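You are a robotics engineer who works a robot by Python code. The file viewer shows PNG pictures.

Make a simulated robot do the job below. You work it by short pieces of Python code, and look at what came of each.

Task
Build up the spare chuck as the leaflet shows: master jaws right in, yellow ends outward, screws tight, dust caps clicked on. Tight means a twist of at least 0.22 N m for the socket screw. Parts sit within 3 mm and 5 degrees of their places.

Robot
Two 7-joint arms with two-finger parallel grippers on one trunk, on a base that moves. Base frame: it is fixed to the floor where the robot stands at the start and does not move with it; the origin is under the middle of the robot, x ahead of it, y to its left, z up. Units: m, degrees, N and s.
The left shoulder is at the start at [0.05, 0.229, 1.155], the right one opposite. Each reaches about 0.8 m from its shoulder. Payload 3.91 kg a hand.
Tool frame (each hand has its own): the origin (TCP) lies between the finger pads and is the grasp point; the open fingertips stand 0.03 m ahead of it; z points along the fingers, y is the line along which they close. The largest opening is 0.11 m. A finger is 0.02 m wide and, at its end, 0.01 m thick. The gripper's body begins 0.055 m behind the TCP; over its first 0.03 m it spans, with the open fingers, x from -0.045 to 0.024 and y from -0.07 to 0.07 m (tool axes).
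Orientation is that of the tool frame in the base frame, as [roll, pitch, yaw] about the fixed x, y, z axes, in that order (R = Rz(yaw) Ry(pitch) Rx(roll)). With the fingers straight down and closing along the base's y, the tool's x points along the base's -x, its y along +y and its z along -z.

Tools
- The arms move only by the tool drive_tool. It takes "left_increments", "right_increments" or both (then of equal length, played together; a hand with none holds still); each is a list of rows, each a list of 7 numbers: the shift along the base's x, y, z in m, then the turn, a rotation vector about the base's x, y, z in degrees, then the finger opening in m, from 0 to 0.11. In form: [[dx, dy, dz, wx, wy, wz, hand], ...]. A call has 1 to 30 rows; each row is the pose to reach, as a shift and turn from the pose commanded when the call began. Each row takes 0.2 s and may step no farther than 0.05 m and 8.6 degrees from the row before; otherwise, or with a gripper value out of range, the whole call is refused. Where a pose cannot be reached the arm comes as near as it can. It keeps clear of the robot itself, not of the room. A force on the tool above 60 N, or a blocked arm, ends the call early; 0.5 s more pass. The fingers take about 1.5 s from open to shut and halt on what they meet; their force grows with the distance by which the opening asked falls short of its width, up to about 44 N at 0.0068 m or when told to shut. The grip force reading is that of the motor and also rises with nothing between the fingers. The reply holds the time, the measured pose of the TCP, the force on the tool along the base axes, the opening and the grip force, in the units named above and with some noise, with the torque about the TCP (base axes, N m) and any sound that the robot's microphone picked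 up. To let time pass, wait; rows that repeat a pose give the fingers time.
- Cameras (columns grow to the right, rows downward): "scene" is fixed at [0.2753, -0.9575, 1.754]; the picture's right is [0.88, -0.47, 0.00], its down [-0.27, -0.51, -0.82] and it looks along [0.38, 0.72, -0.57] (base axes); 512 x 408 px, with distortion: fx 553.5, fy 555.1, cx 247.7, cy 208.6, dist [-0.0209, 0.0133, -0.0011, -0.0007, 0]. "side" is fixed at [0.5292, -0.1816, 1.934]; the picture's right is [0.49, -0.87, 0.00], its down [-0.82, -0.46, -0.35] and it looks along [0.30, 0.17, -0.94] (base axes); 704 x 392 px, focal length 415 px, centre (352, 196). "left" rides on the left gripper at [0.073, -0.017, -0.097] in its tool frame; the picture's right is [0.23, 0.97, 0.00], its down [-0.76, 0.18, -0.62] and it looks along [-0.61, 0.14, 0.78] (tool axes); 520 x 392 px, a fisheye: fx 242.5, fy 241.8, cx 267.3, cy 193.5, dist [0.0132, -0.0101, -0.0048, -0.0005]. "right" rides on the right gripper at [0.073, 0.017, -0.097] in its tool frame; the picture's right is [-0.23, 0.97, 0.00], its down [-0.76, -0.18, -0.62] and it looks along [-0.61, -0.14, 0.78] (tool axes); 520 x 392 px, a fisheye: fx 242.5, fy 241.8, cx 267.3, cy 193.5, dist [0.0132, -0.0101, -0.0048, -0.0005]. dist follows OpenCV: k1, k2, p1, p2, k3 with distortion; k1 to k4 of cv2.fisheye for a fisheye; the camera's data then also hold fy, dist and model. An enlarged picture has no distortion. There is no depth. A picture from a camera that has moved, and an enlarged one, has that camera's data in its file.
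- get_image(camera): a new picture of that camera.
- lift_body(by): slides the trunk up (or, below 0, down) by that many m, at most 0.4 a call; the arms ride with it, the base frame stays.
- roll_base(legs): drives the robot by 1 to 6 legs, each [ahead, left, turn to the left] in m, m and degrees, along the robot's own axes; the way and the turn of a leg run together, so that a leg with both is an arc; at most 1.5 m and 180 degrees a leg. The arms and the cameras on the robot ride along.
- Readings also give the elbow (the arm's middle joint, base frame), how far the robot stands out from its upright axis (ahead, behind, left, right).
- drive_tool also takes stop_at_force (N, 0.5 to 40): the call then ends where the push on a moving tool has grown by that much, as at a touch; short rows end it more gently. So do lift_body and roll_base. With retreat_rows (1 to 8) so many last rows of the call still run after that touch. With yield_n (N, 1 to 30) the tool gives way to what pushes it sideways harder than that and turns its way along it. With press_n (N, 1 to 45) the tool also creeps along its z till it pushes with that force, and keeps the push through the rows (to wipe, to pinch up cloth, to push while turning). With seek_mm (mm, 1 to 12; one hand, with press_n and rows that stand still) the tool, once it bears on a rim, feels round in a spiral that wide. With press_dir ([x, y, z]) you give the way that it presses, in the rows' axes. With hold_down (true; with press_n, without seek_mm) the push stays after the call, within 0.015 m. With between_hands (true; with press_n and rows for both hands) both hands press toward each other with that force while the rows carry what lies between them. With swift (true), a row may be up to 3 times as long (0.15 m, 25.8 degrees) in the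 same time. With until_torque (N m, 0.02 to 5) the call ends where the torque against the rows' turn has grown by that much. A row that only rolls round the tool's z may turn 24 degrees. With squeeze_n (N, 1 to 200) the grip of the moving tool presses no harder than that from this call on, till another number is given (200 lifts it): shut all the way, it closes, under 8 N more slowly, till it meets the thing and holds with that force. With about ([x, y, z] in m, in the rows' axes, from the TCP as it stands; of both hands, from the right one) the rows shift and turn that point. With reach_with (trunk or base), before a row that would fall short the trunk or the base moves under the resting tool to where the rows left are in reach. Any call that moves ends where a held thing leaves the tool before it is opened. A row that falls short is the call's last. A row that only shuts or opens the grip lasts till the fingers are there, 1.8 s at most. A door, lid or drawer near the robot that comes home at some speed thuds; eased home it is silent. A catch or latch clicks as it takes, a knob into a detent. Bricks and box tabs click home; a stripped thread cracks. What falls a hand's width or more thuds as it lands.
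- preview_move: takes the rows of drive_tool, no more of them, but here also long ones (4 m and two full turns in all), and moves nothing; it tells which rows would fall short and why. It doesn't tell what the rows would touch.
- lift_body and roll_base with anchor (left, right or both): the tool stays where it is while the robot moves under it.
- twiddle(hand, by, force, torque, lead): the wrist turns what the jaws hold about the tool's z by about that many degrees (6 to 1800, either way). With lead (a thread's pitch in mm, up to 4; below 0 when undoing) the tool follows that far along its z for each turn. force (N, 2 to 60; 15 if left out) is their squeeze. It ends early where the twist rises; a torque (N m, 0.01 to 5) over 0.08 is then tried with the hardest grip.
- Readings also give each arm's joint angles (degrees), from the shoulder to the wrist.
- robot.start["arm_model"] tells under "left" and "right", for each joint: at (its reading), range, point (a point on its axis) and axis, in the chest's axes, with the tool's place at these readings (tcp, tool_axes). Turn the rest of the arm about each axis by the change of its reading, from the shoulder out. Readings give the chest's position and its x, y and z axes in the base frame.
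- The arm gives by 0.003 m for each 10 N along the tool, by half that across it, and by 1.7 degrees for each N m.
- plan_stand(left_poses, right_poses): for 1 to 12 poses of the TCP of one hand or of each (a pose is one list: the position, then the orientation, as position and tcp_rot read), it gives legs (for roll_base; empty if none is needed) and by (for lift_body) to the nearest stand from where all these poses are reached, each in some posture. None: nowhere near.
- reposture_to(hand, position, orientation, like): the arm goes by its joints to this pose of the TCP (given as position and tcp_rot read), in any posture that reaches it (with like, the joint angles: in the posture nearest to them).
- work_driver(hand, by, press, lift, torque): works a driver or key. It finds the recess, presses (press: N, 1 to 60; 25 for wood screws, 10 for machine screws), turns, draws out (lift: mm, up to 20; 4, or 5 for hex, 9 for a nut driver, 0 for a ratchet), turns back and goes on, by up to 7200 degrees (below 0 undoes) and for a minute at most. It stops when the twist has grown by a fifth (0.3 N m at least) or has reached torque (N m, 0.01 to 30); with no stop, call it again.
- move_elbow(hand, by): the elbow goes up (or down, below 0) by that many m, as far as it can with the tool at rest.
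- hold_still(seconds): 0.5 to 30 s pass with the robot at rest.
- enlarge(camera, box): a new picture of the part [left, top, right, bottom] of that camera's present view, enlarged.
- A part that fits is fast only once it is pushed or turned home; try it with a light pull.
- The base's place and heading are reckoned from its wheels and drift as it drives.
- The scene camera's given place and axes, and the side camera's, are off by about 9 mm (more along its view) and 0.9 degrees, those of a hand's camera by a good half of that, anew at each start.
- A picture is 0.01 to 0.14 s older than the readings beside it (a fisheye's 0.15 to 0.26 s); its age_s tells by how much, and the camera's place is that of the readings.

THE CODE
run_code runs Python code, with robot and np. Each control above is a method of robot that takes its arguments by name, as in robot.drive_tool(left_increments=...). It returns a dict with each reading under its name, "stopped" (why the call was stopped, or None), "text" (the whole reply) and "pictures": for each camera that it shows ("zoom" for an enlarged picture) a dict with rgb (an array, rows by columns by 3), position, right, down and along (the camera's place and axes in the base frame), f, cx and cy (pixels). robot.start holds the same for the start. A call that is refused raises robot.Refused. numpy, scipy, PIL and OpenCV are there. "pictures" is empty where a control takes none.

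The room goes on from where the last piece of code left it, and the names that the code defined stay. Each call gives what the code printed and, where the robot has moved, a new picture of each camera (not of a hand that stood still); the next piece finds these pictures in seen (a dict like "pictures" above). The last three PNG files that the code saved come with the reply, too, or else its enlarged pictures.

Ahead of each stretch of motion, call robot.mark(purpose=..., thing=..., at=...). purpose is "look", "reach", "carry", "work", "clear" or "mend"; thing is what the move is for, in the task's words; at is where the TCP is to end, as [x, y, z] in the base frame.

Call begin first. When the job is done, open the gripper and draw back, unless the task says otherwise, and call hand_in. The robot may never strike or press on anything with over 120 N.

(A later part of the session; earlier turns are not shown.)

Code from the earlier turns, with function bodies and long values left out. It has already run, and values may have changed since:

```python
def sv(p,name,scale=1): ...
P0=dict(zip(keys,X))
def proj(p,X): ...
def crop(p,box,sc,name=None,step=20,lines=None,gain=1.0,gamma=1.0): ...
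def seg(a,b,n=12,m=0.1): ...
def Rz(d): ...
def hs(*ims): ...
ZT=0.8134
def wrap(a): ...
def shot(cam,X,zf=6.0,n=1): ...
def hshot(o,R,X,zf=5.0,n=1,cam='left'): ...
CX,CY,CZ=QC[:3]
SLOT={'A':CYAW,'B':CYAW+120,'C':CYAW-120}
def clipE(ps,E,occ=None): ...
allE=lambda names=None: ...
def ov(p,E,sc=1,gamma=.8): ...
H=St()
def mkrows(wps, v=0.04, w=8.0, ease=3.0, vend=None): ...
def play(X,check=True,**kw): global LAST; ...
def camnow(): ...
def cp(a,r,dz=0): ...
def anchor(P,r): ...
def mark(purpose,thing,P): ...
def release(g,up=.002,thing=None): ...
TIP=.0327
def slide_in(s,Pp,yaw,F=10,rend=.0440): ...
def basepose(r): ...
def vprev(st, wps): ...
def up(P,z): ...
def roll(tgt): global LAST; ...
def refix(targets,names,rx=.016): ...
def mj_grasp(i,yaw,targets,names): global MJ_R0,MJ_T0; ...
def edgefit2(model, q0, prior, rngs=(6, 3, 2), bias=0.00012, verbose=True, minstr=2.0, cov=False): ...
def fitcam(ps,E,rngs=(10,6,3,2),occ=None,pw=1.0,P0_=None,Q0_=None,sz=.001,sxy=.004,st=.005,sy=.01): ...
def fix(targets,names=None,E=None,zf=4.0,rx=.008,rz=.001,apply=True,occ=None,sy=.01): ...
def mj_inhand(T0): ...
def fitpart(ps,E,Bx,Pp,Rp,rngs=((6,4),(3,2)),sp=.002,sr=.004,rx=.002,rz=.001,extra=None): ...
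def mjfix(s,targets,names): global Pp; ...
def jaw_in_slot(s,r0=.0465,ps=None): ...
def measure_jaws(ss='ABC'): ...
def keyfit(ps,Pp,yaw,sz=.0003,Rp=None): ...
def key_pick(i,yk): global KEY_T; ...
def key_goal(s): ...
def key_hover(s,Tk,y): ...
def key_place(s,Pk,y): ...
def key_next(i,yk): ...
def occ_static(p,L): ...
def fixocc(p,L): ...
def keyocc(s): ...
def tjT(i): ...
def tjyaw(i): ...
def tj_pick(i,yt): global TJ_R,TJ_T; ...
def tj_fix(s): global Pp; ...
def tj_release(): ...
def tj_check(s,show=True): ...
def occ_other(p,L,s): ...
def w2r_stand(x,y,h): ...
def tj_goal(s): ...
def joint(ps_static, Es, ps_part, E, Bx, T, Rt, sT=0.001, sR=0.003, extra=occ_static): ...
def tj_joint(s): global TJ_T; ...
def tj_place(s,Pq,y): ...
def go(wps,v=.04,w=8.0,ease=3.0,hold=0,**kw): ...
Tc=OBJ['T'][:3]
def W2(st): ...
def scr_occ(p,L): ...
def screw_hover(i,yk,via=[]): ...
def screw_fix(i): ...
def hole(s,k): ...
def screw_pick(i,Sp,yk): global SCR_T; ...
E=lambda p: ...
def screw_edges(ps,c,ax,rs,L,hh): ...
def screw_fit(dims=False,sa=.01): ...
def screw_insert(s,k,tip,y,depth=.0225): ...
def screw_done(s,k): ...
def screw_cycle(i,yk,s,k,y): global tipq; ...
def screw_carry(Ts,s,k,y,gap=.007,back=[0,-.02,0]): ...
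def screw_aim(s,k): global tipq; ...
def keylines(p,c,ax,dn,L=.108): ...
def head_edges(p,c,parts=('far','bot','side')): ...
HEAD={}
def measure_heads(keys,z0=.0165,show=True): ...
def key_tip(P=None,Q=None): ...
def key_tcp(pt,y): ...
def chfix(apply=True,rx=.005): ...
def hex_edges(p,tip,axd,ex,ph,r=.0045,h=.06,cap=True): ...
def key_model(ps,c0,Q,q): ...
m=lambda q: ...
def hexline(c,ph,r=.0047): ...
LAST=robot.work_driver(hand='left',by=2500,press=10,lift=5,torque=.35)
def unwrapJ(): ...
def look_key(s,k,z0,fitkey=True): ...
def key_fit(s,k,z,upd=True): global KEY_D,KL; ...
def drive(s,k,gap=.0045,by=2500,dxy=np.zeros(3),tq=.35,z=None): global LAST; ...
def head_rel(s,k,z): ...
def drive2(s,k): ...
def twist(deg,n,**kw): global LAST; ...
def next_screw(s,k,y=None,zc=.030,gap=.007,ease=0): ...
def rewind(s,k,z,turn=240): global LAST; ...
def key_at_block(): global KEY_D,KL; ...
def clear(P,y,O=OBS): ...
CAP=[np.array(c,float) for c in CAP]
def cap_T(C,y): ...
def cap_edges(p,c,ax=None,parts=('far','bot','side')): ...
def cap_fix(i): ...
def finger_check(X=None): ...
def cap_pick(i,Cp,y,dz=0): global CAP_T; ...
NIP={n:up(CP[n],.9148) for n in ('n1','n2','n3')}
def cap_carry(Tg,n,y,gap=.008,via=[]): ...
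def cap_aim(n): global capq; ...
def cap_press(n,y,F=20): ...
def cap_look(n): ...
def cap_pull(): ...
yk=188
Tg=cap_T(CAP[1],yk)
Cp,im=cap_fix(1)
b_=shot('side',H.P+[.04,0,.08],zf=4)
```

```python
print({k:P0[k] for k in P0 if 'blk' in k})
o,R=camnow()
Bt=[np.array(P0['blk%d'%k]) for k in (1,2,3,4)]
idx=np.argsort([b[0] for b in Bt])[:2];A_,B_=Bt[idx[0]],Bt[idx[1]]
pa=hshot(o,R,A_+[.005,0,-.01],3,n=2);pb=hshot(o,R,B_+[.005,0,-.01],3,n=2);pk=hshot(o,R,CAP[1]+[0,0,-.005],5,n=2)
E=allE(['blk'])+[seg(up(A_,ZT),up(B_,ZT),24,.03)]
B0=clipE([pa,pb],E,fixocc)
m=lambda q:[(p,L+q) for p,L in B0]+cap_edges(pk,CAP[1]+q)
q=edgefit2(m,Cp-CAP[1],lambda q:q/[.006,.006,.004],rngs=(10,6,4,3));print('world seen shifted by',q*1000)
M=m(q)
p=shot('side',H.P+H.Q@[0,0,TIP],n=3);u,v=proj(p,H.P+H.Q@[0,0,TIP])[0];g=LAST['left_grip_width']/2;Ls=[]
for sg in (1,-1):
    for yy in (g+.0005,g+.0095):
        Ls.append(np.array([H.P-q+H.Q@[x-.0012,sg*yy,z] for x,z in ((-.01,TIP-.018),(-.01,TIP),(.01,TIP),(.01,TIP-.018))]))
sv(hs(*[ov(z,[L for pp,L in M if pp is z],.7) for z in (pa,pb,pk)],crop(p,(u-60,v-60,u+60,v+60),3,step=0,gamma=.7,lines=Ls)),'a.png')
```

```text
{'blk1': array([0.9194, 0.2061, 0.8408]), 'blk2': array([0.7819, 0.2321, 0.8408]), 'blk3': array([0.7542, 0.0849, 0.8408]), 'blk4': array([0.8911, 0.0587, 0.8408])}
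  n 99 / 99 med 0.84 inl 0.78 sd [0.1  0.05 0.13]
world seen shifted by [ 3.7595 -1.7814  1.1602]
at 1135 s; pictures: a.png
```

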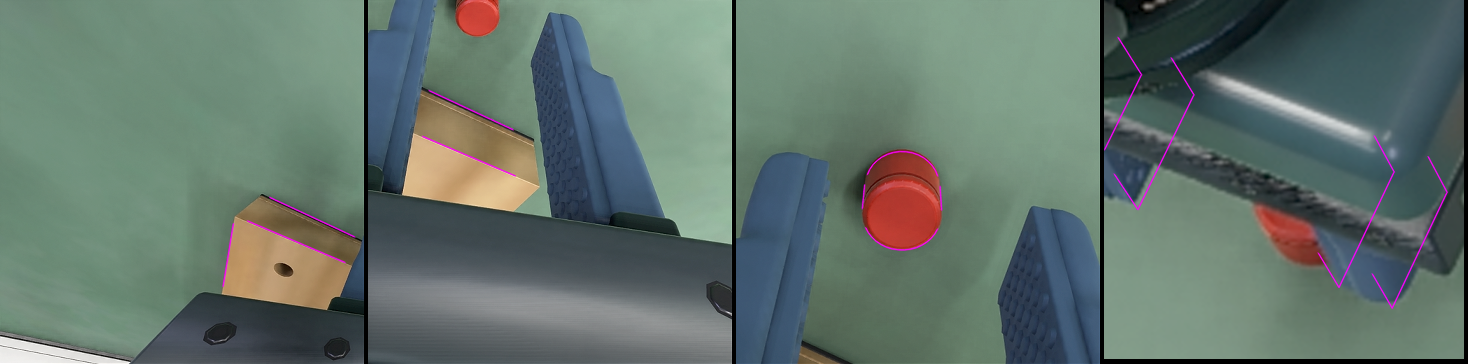

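```python
H.P=H.P-q;anchor(H.P,LAST)
Tg=cap_pick(1,CAP[1],188,dz=0)
cap_carry(Tg,'n3',235,via=[(up(Tg,.97)+[-.01,-.02,0],188,None,.04),(np.array([.72,-.06,1.02]),215,None,.05)]);pk,sc_=cap_aim('n3')
```

```text
t 1135.8 W [0.7229 0.1849 0.8506] yaw -172.2 tilt [-1.   0.4] F [-0.3, -0.4, 0.0] T [0.03, -0.03, 0.02] grip 0.0268 0.0 
  q [81.2, 102.7, -105.4, 123.4, -101.5, 70.0, -119.7] elbow [0.5617, 0.3759, 1.1549] stopped: None
  >> ["left joints allow a turn about the tool's z of: [50.0, -290.0]"]
t 1136.6 W [0.7229 0.1849 0.8505] yaw -172.2 tilt [-1.   0.4] F [0.3, -0.2, -0.8] T [0.01, 0.01, -0.01] grip 0.0139 43.9 
  q [81.2, 102.7, -105.4, 123.4, -101.5, 69.9, -119.7] elbow [0.5617, 0.3759, 1.1549] stopped: None
  >> ["left joints allow a turn about the tool's z of: [50.0, -290.0]"]
t 1140.7 W [ 0.7276 -0.2591  0.96  ] yaw -125.4 tilt [-0.8 -0.3] F [-0.1, -0.6, 0.4] T [0.02, -0.01, 0.02] grip 0.0139 44.1 
  q [91.7, 22.5, -93.2, 87.7, -87.6, 87.2, -30.3] elbow [0.7535, 0.0241, 1.1682] stopped: None
  >> ["left joints allow a turn about the tool's z of: [140.0, -200.0]"]
  n 253 / 255 med 0.47 inl 0.93 sd [0.11 0.1  0.06 0.49 0.45 0.38]
fix: P [ 0.73   -0.261   0.9607] moved mm [ 1.7  -1.59  0.98] yaw -125.40 tilt [-0.23 -0.25]
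  n 19 / 22 med 2.48 inl 0.42 sd [0.3  0.17 0.47 9.84 3.98]
in hand moved [-0.02  0.33  0.64] lean [0.13 0.01] mouth vs nipple [ 1.28 -1.57  8.34]
at 1141 s; pictures: scene, left, side, a.png
```

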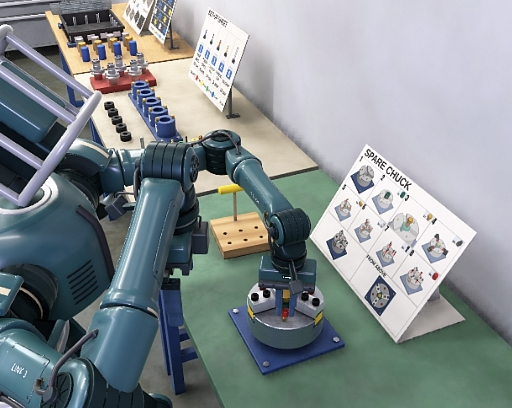

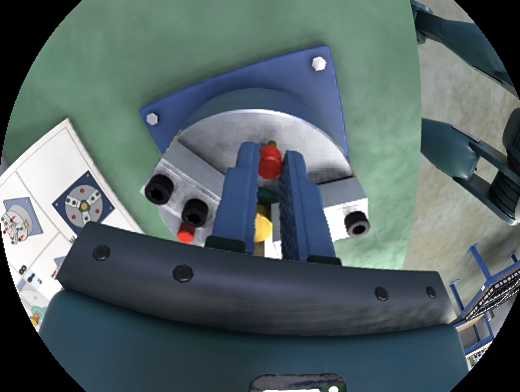

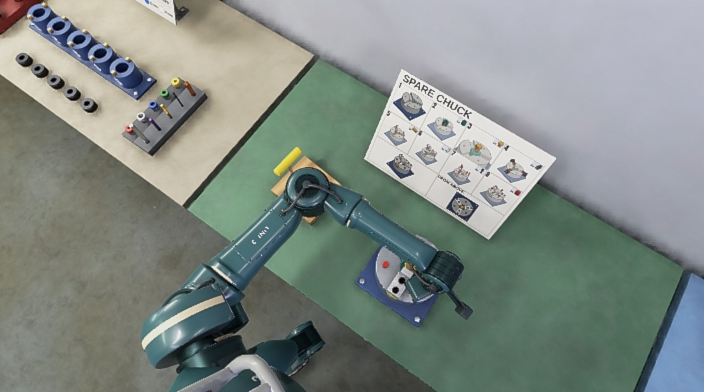

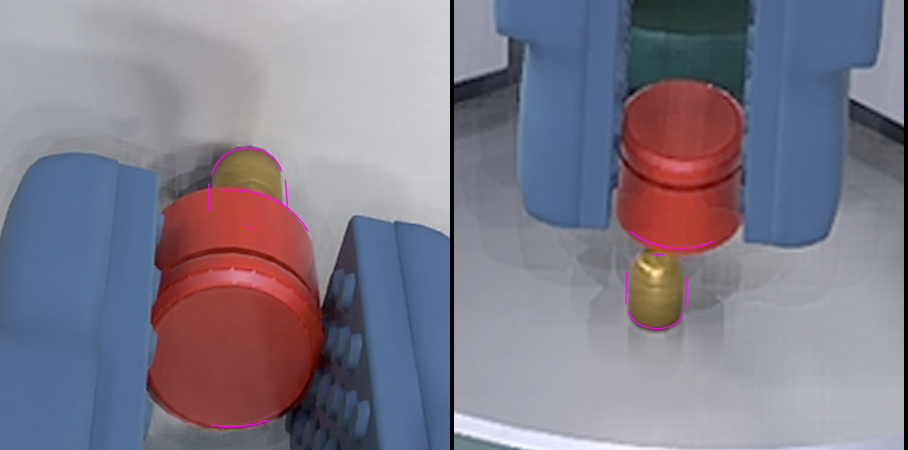

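```python
capq=capq+.00035*np.array([.84,-.54,0])
T=cap_press('n3',235);cap_look('n3')
```

```text
t 1143.0 W [ 0.7272 -0.2594  0.943 ] yaw -125.0 tilt [-0.6 -0.5] F [-1.8, -1.0, 13.4] T [0.01, 0.04, 0.01] grip 0.0139 44.5 
  q [90.0, 22.8, -94.0, 88.3, -89.2, 85.3, -29.5] elbow [0.7543, 0.0242, 1.1549] stopped: None
  >> ["left joints allow a turn about the tool's z of: [140.0, -200.0]", 'heard: snap']
mouth above face by reading mm 0.1
at 1143 s; pictures: scene, left, side, a.png
```

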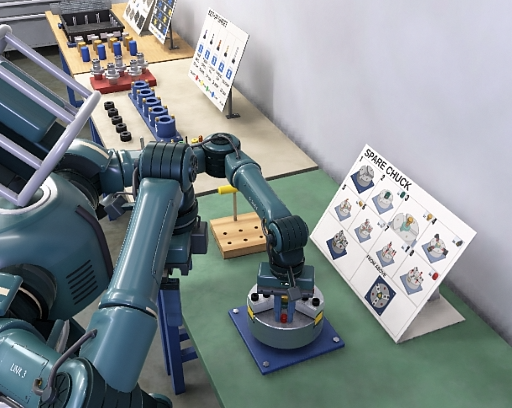

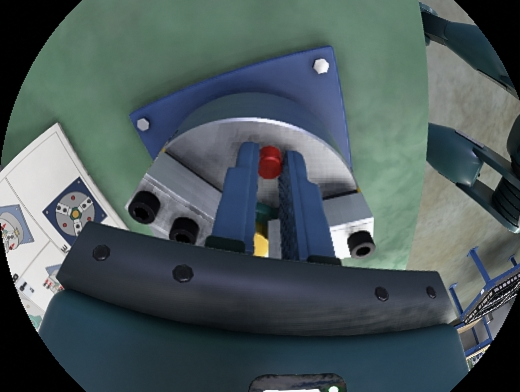

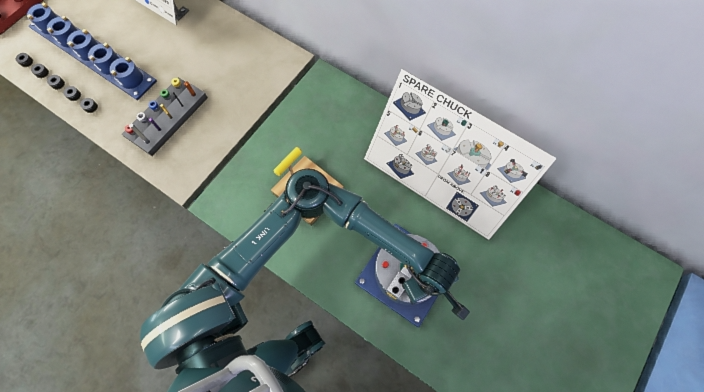

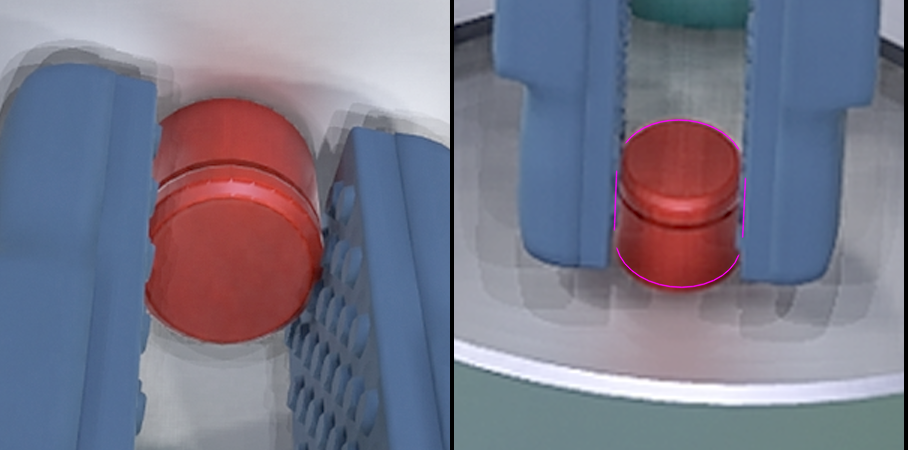

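```python
cap_pull();cap_look('n3')
```

```text
push 13.4 raise mm 8.6
t 1144.3 W [ 0.7273 -0.2595  0.943 ] yaw -124.9 tilt [-0.7 -0.3] F [0.6, -2.2, -4.6] T [-0.07, 0.04, 0.02] grip 0.0139 44.6 
  q [90.1, 22.7, -94.0, 88.3, -89.0, 85.7, -29.4] elbow [0.7523, 0.0242, 1.158] stopped: None
  >> ["left joints allow a turn about the tool's z of: [140.0, -200.0]"]
at 1144 s; pictures: scene, side, a.png
```

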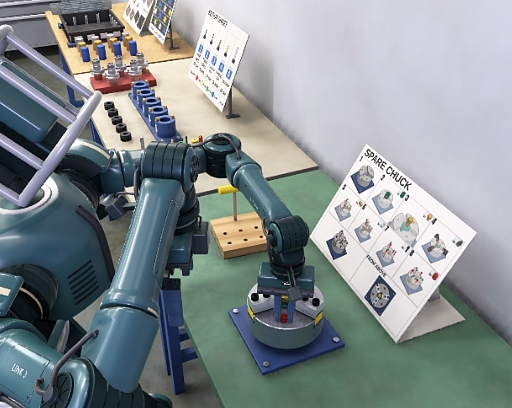

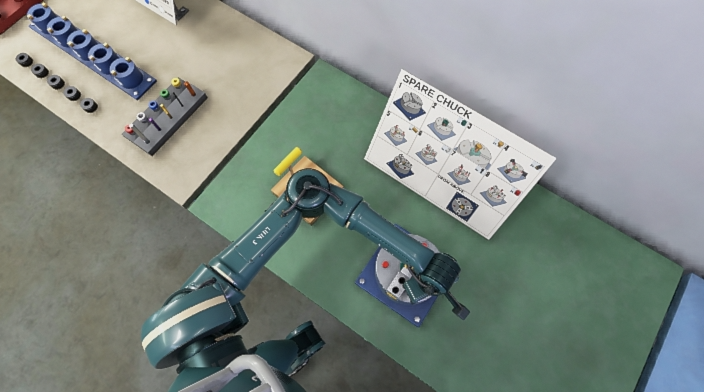

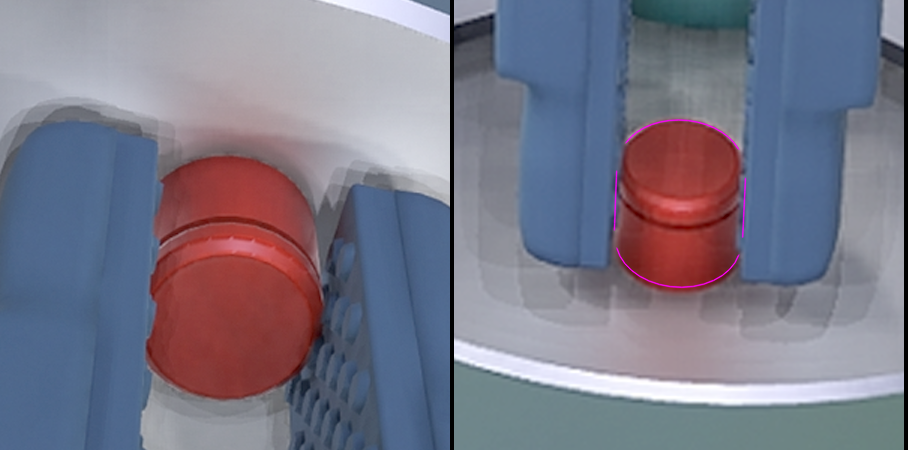

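```python
Pe=np.array([.65,.03,1.08]);mark('clear','dust cap',Pe);release(.025,-.001)
go([(up(H.P,1.01),None,.026,.01),(up(H.P,1.06),None,.04,.04),(Pe,None,.09,0)],hold=1)
X=np.array([CX,CY,.925])
a=shot('scene',X,zf=4,n=3);b=shot('side',X,zf=4,n=3)
sv(hs(crop(a,(0,0,512,408),1.4,step=0,gamma=.8),crop(b,(150,0,560,392),1.45,step=0,gamma=.8)),'a.png')
z1=robot.enlarge(camera='side',box=[440,180,485,230])['pictures']['zoom'];z2=robot.enlarge(camera='side',box=[365,65,560,240])['pictures']['zoom']
sv(hs(z1['rgb'],z2['rgb']),'b.png')
```

```text
t 1145.0 W [ 0.7276 -0.2585  0.9443] yaw -124.9 tilt [-0.5  0.1] F [0.4, -0.5, 0.1] T [-0.04, 0.03, 0.0] grip 0.0248 0.0 
  q [90.3, 22.5, -94.1, 88.1, -89.0, 86.1, -29.4] elbow [0.7525, 0.0254, 1.1603] stopped: None
  >> ["left joints allow a turn about the tool's z of: [140.0, -200.0]"]
t 1148.3 W [0.6497 0.0311 1.08  ] yaw -124.8 tilt [-0.8 -0.2] F [0.1, 0.5, 0.9] T [0.02, -0.03, 0.0] grip 0.0889 0.1 
  q [105.5, 77.6, -77.4, 137.8, -65.7, 105.4, -30.8] elbow [0.6683, 0.3053, 1.1864] stopped: None
  >> ["left joints allow a turn about the tool's z of: [140.0, -200.0]"]
at 1148 s; pictures: scene, left, side, a.png, b.png
```

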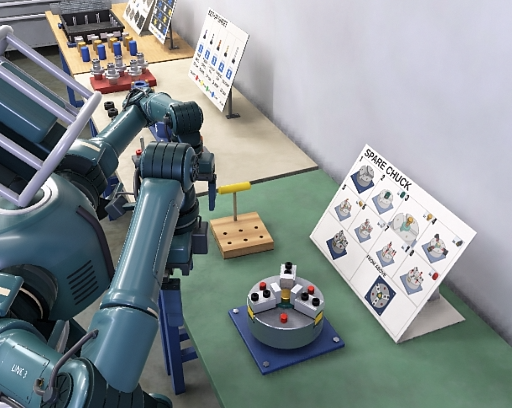

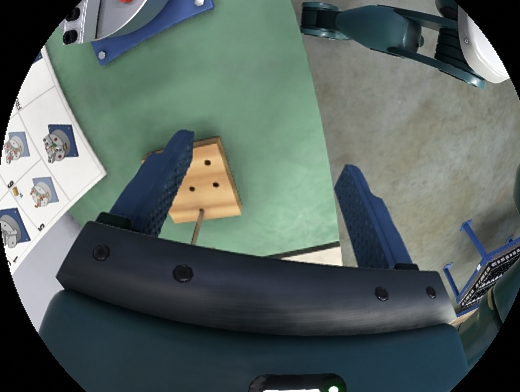

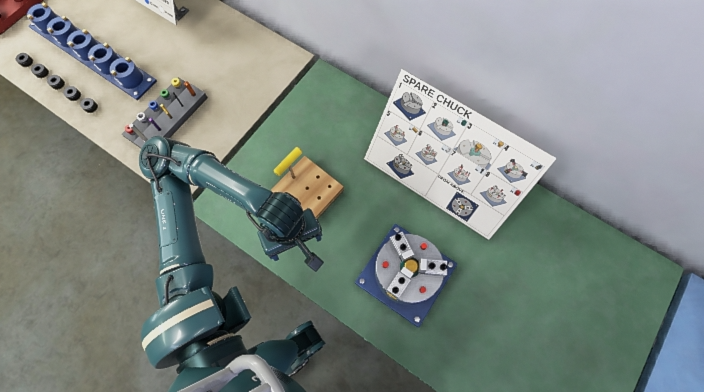

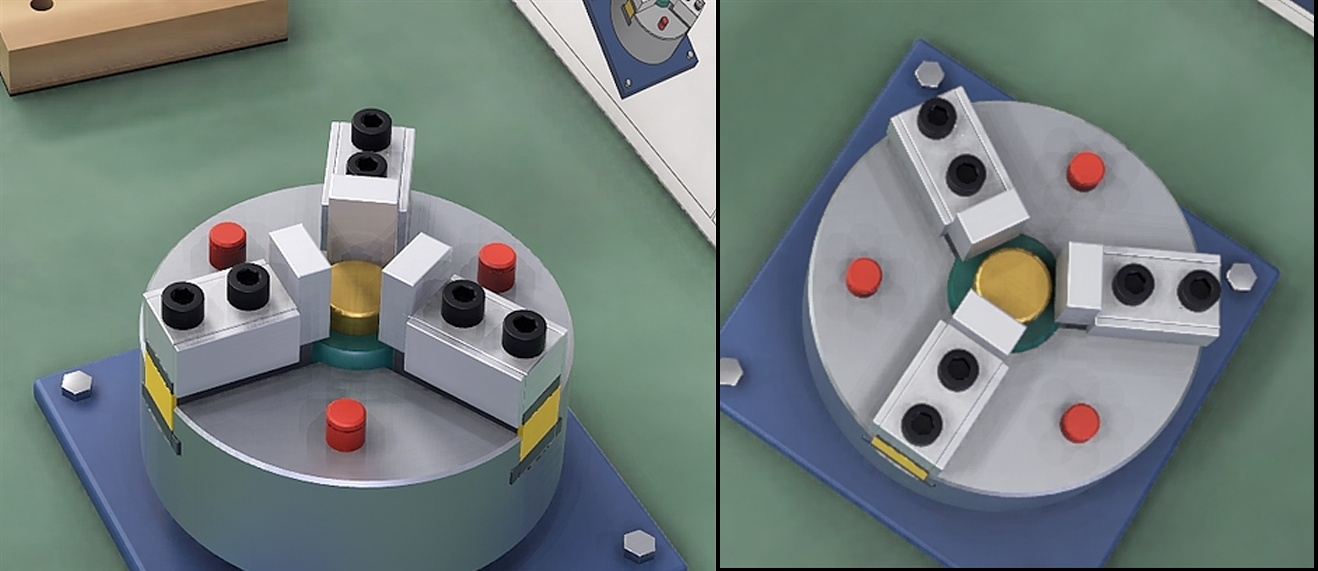

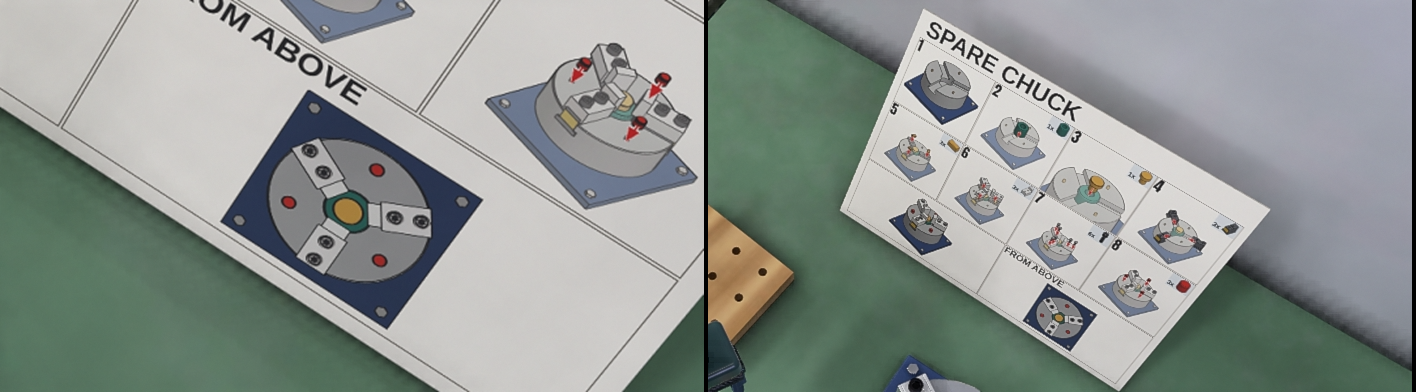

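```python
for s in 'ABC':
    r0=[np.linalg.norm(HEAD[s,k][:2]-[CX,CY])*1000 for k in (0,1)];d=HEAD[s,1]-HEAD[s,0]
    print(s,'screw radii mm',np.round(r0,1),'angle off slot',round(wrap(np.degrees(np.arctan2(d[1],d[0]))-SLOT[s]),1),'head z',[round(HEAD[s,k][2],4) for k in (0,1)])
ims=[]
for n in NIP:
    c0=up(NIP[n],CZ+.0138);ps=[shot('scene',c0,n=3),shot('side',c0,n=3)]
    m=lambda q:cap_edges(ps[0],c0+q,parts=('far','side'))+cap_edges(ps[1],c0+q,parts=('far','bot'))
    q=edgefit2(m,np.zeros(3),lambda q:q/[.002,.002,.003],rngs=(4,3,2),verbose=False);print(n,'cap off seat mm',(q*1000).round(2))
for s in 'ABC':
    X=cp(SLOT[s],.03);X=up(X,.91);p=shot('side',X,n=3);u,v=proj(p,X)[0];ims.append(crop(p,(u-110,v-110,u+110,v+110),1.8,step=0,gamma=.7))
p=shot('scene',Tc+[0,0,-.05],zf=4,n=2);ims.append(ov(p,keylines(p,Tc,Rz(-10.7)@[1,0,0],np.array([0,0,-1.]))))
sv(hs(*ims),'a.png')
```

```text
A screw radii mm [46.7 73.8] angle off slot -0.5 head z [np.float64(0.9482), np.float64(0.9478)]
B screw radii mm [47.1 74.2] angle off slot -0.5 head z [np.float64(0.9477), np.float64(0.9478)]
C screw radii mm [47.3 74.1] angle off slot -0.5 head z [np.float64(0.9478), np.float64(0.9477)]
n1 cap off seat mm [-0.09 -0.08  0.24]
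n2 cap off seat mm [0.17 0.06 0.04]
n3 cap off seat mm [ 0.03 -0.05  0.25]
at 1148 s; pictures: a.png
```

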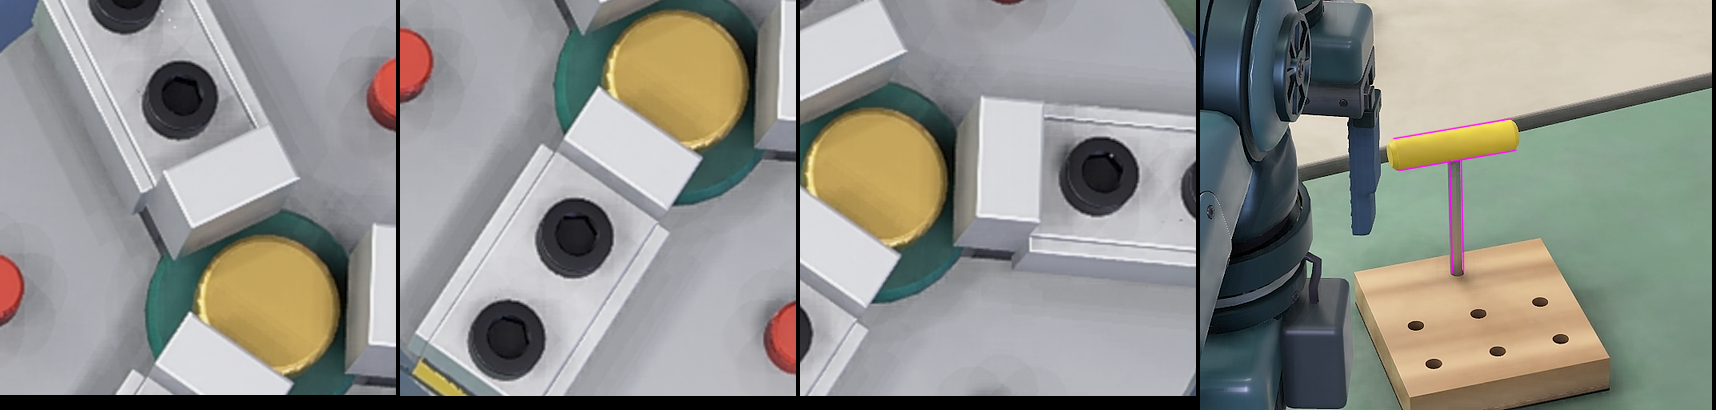

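Request:
hand_in()

```text
Handed in.
```

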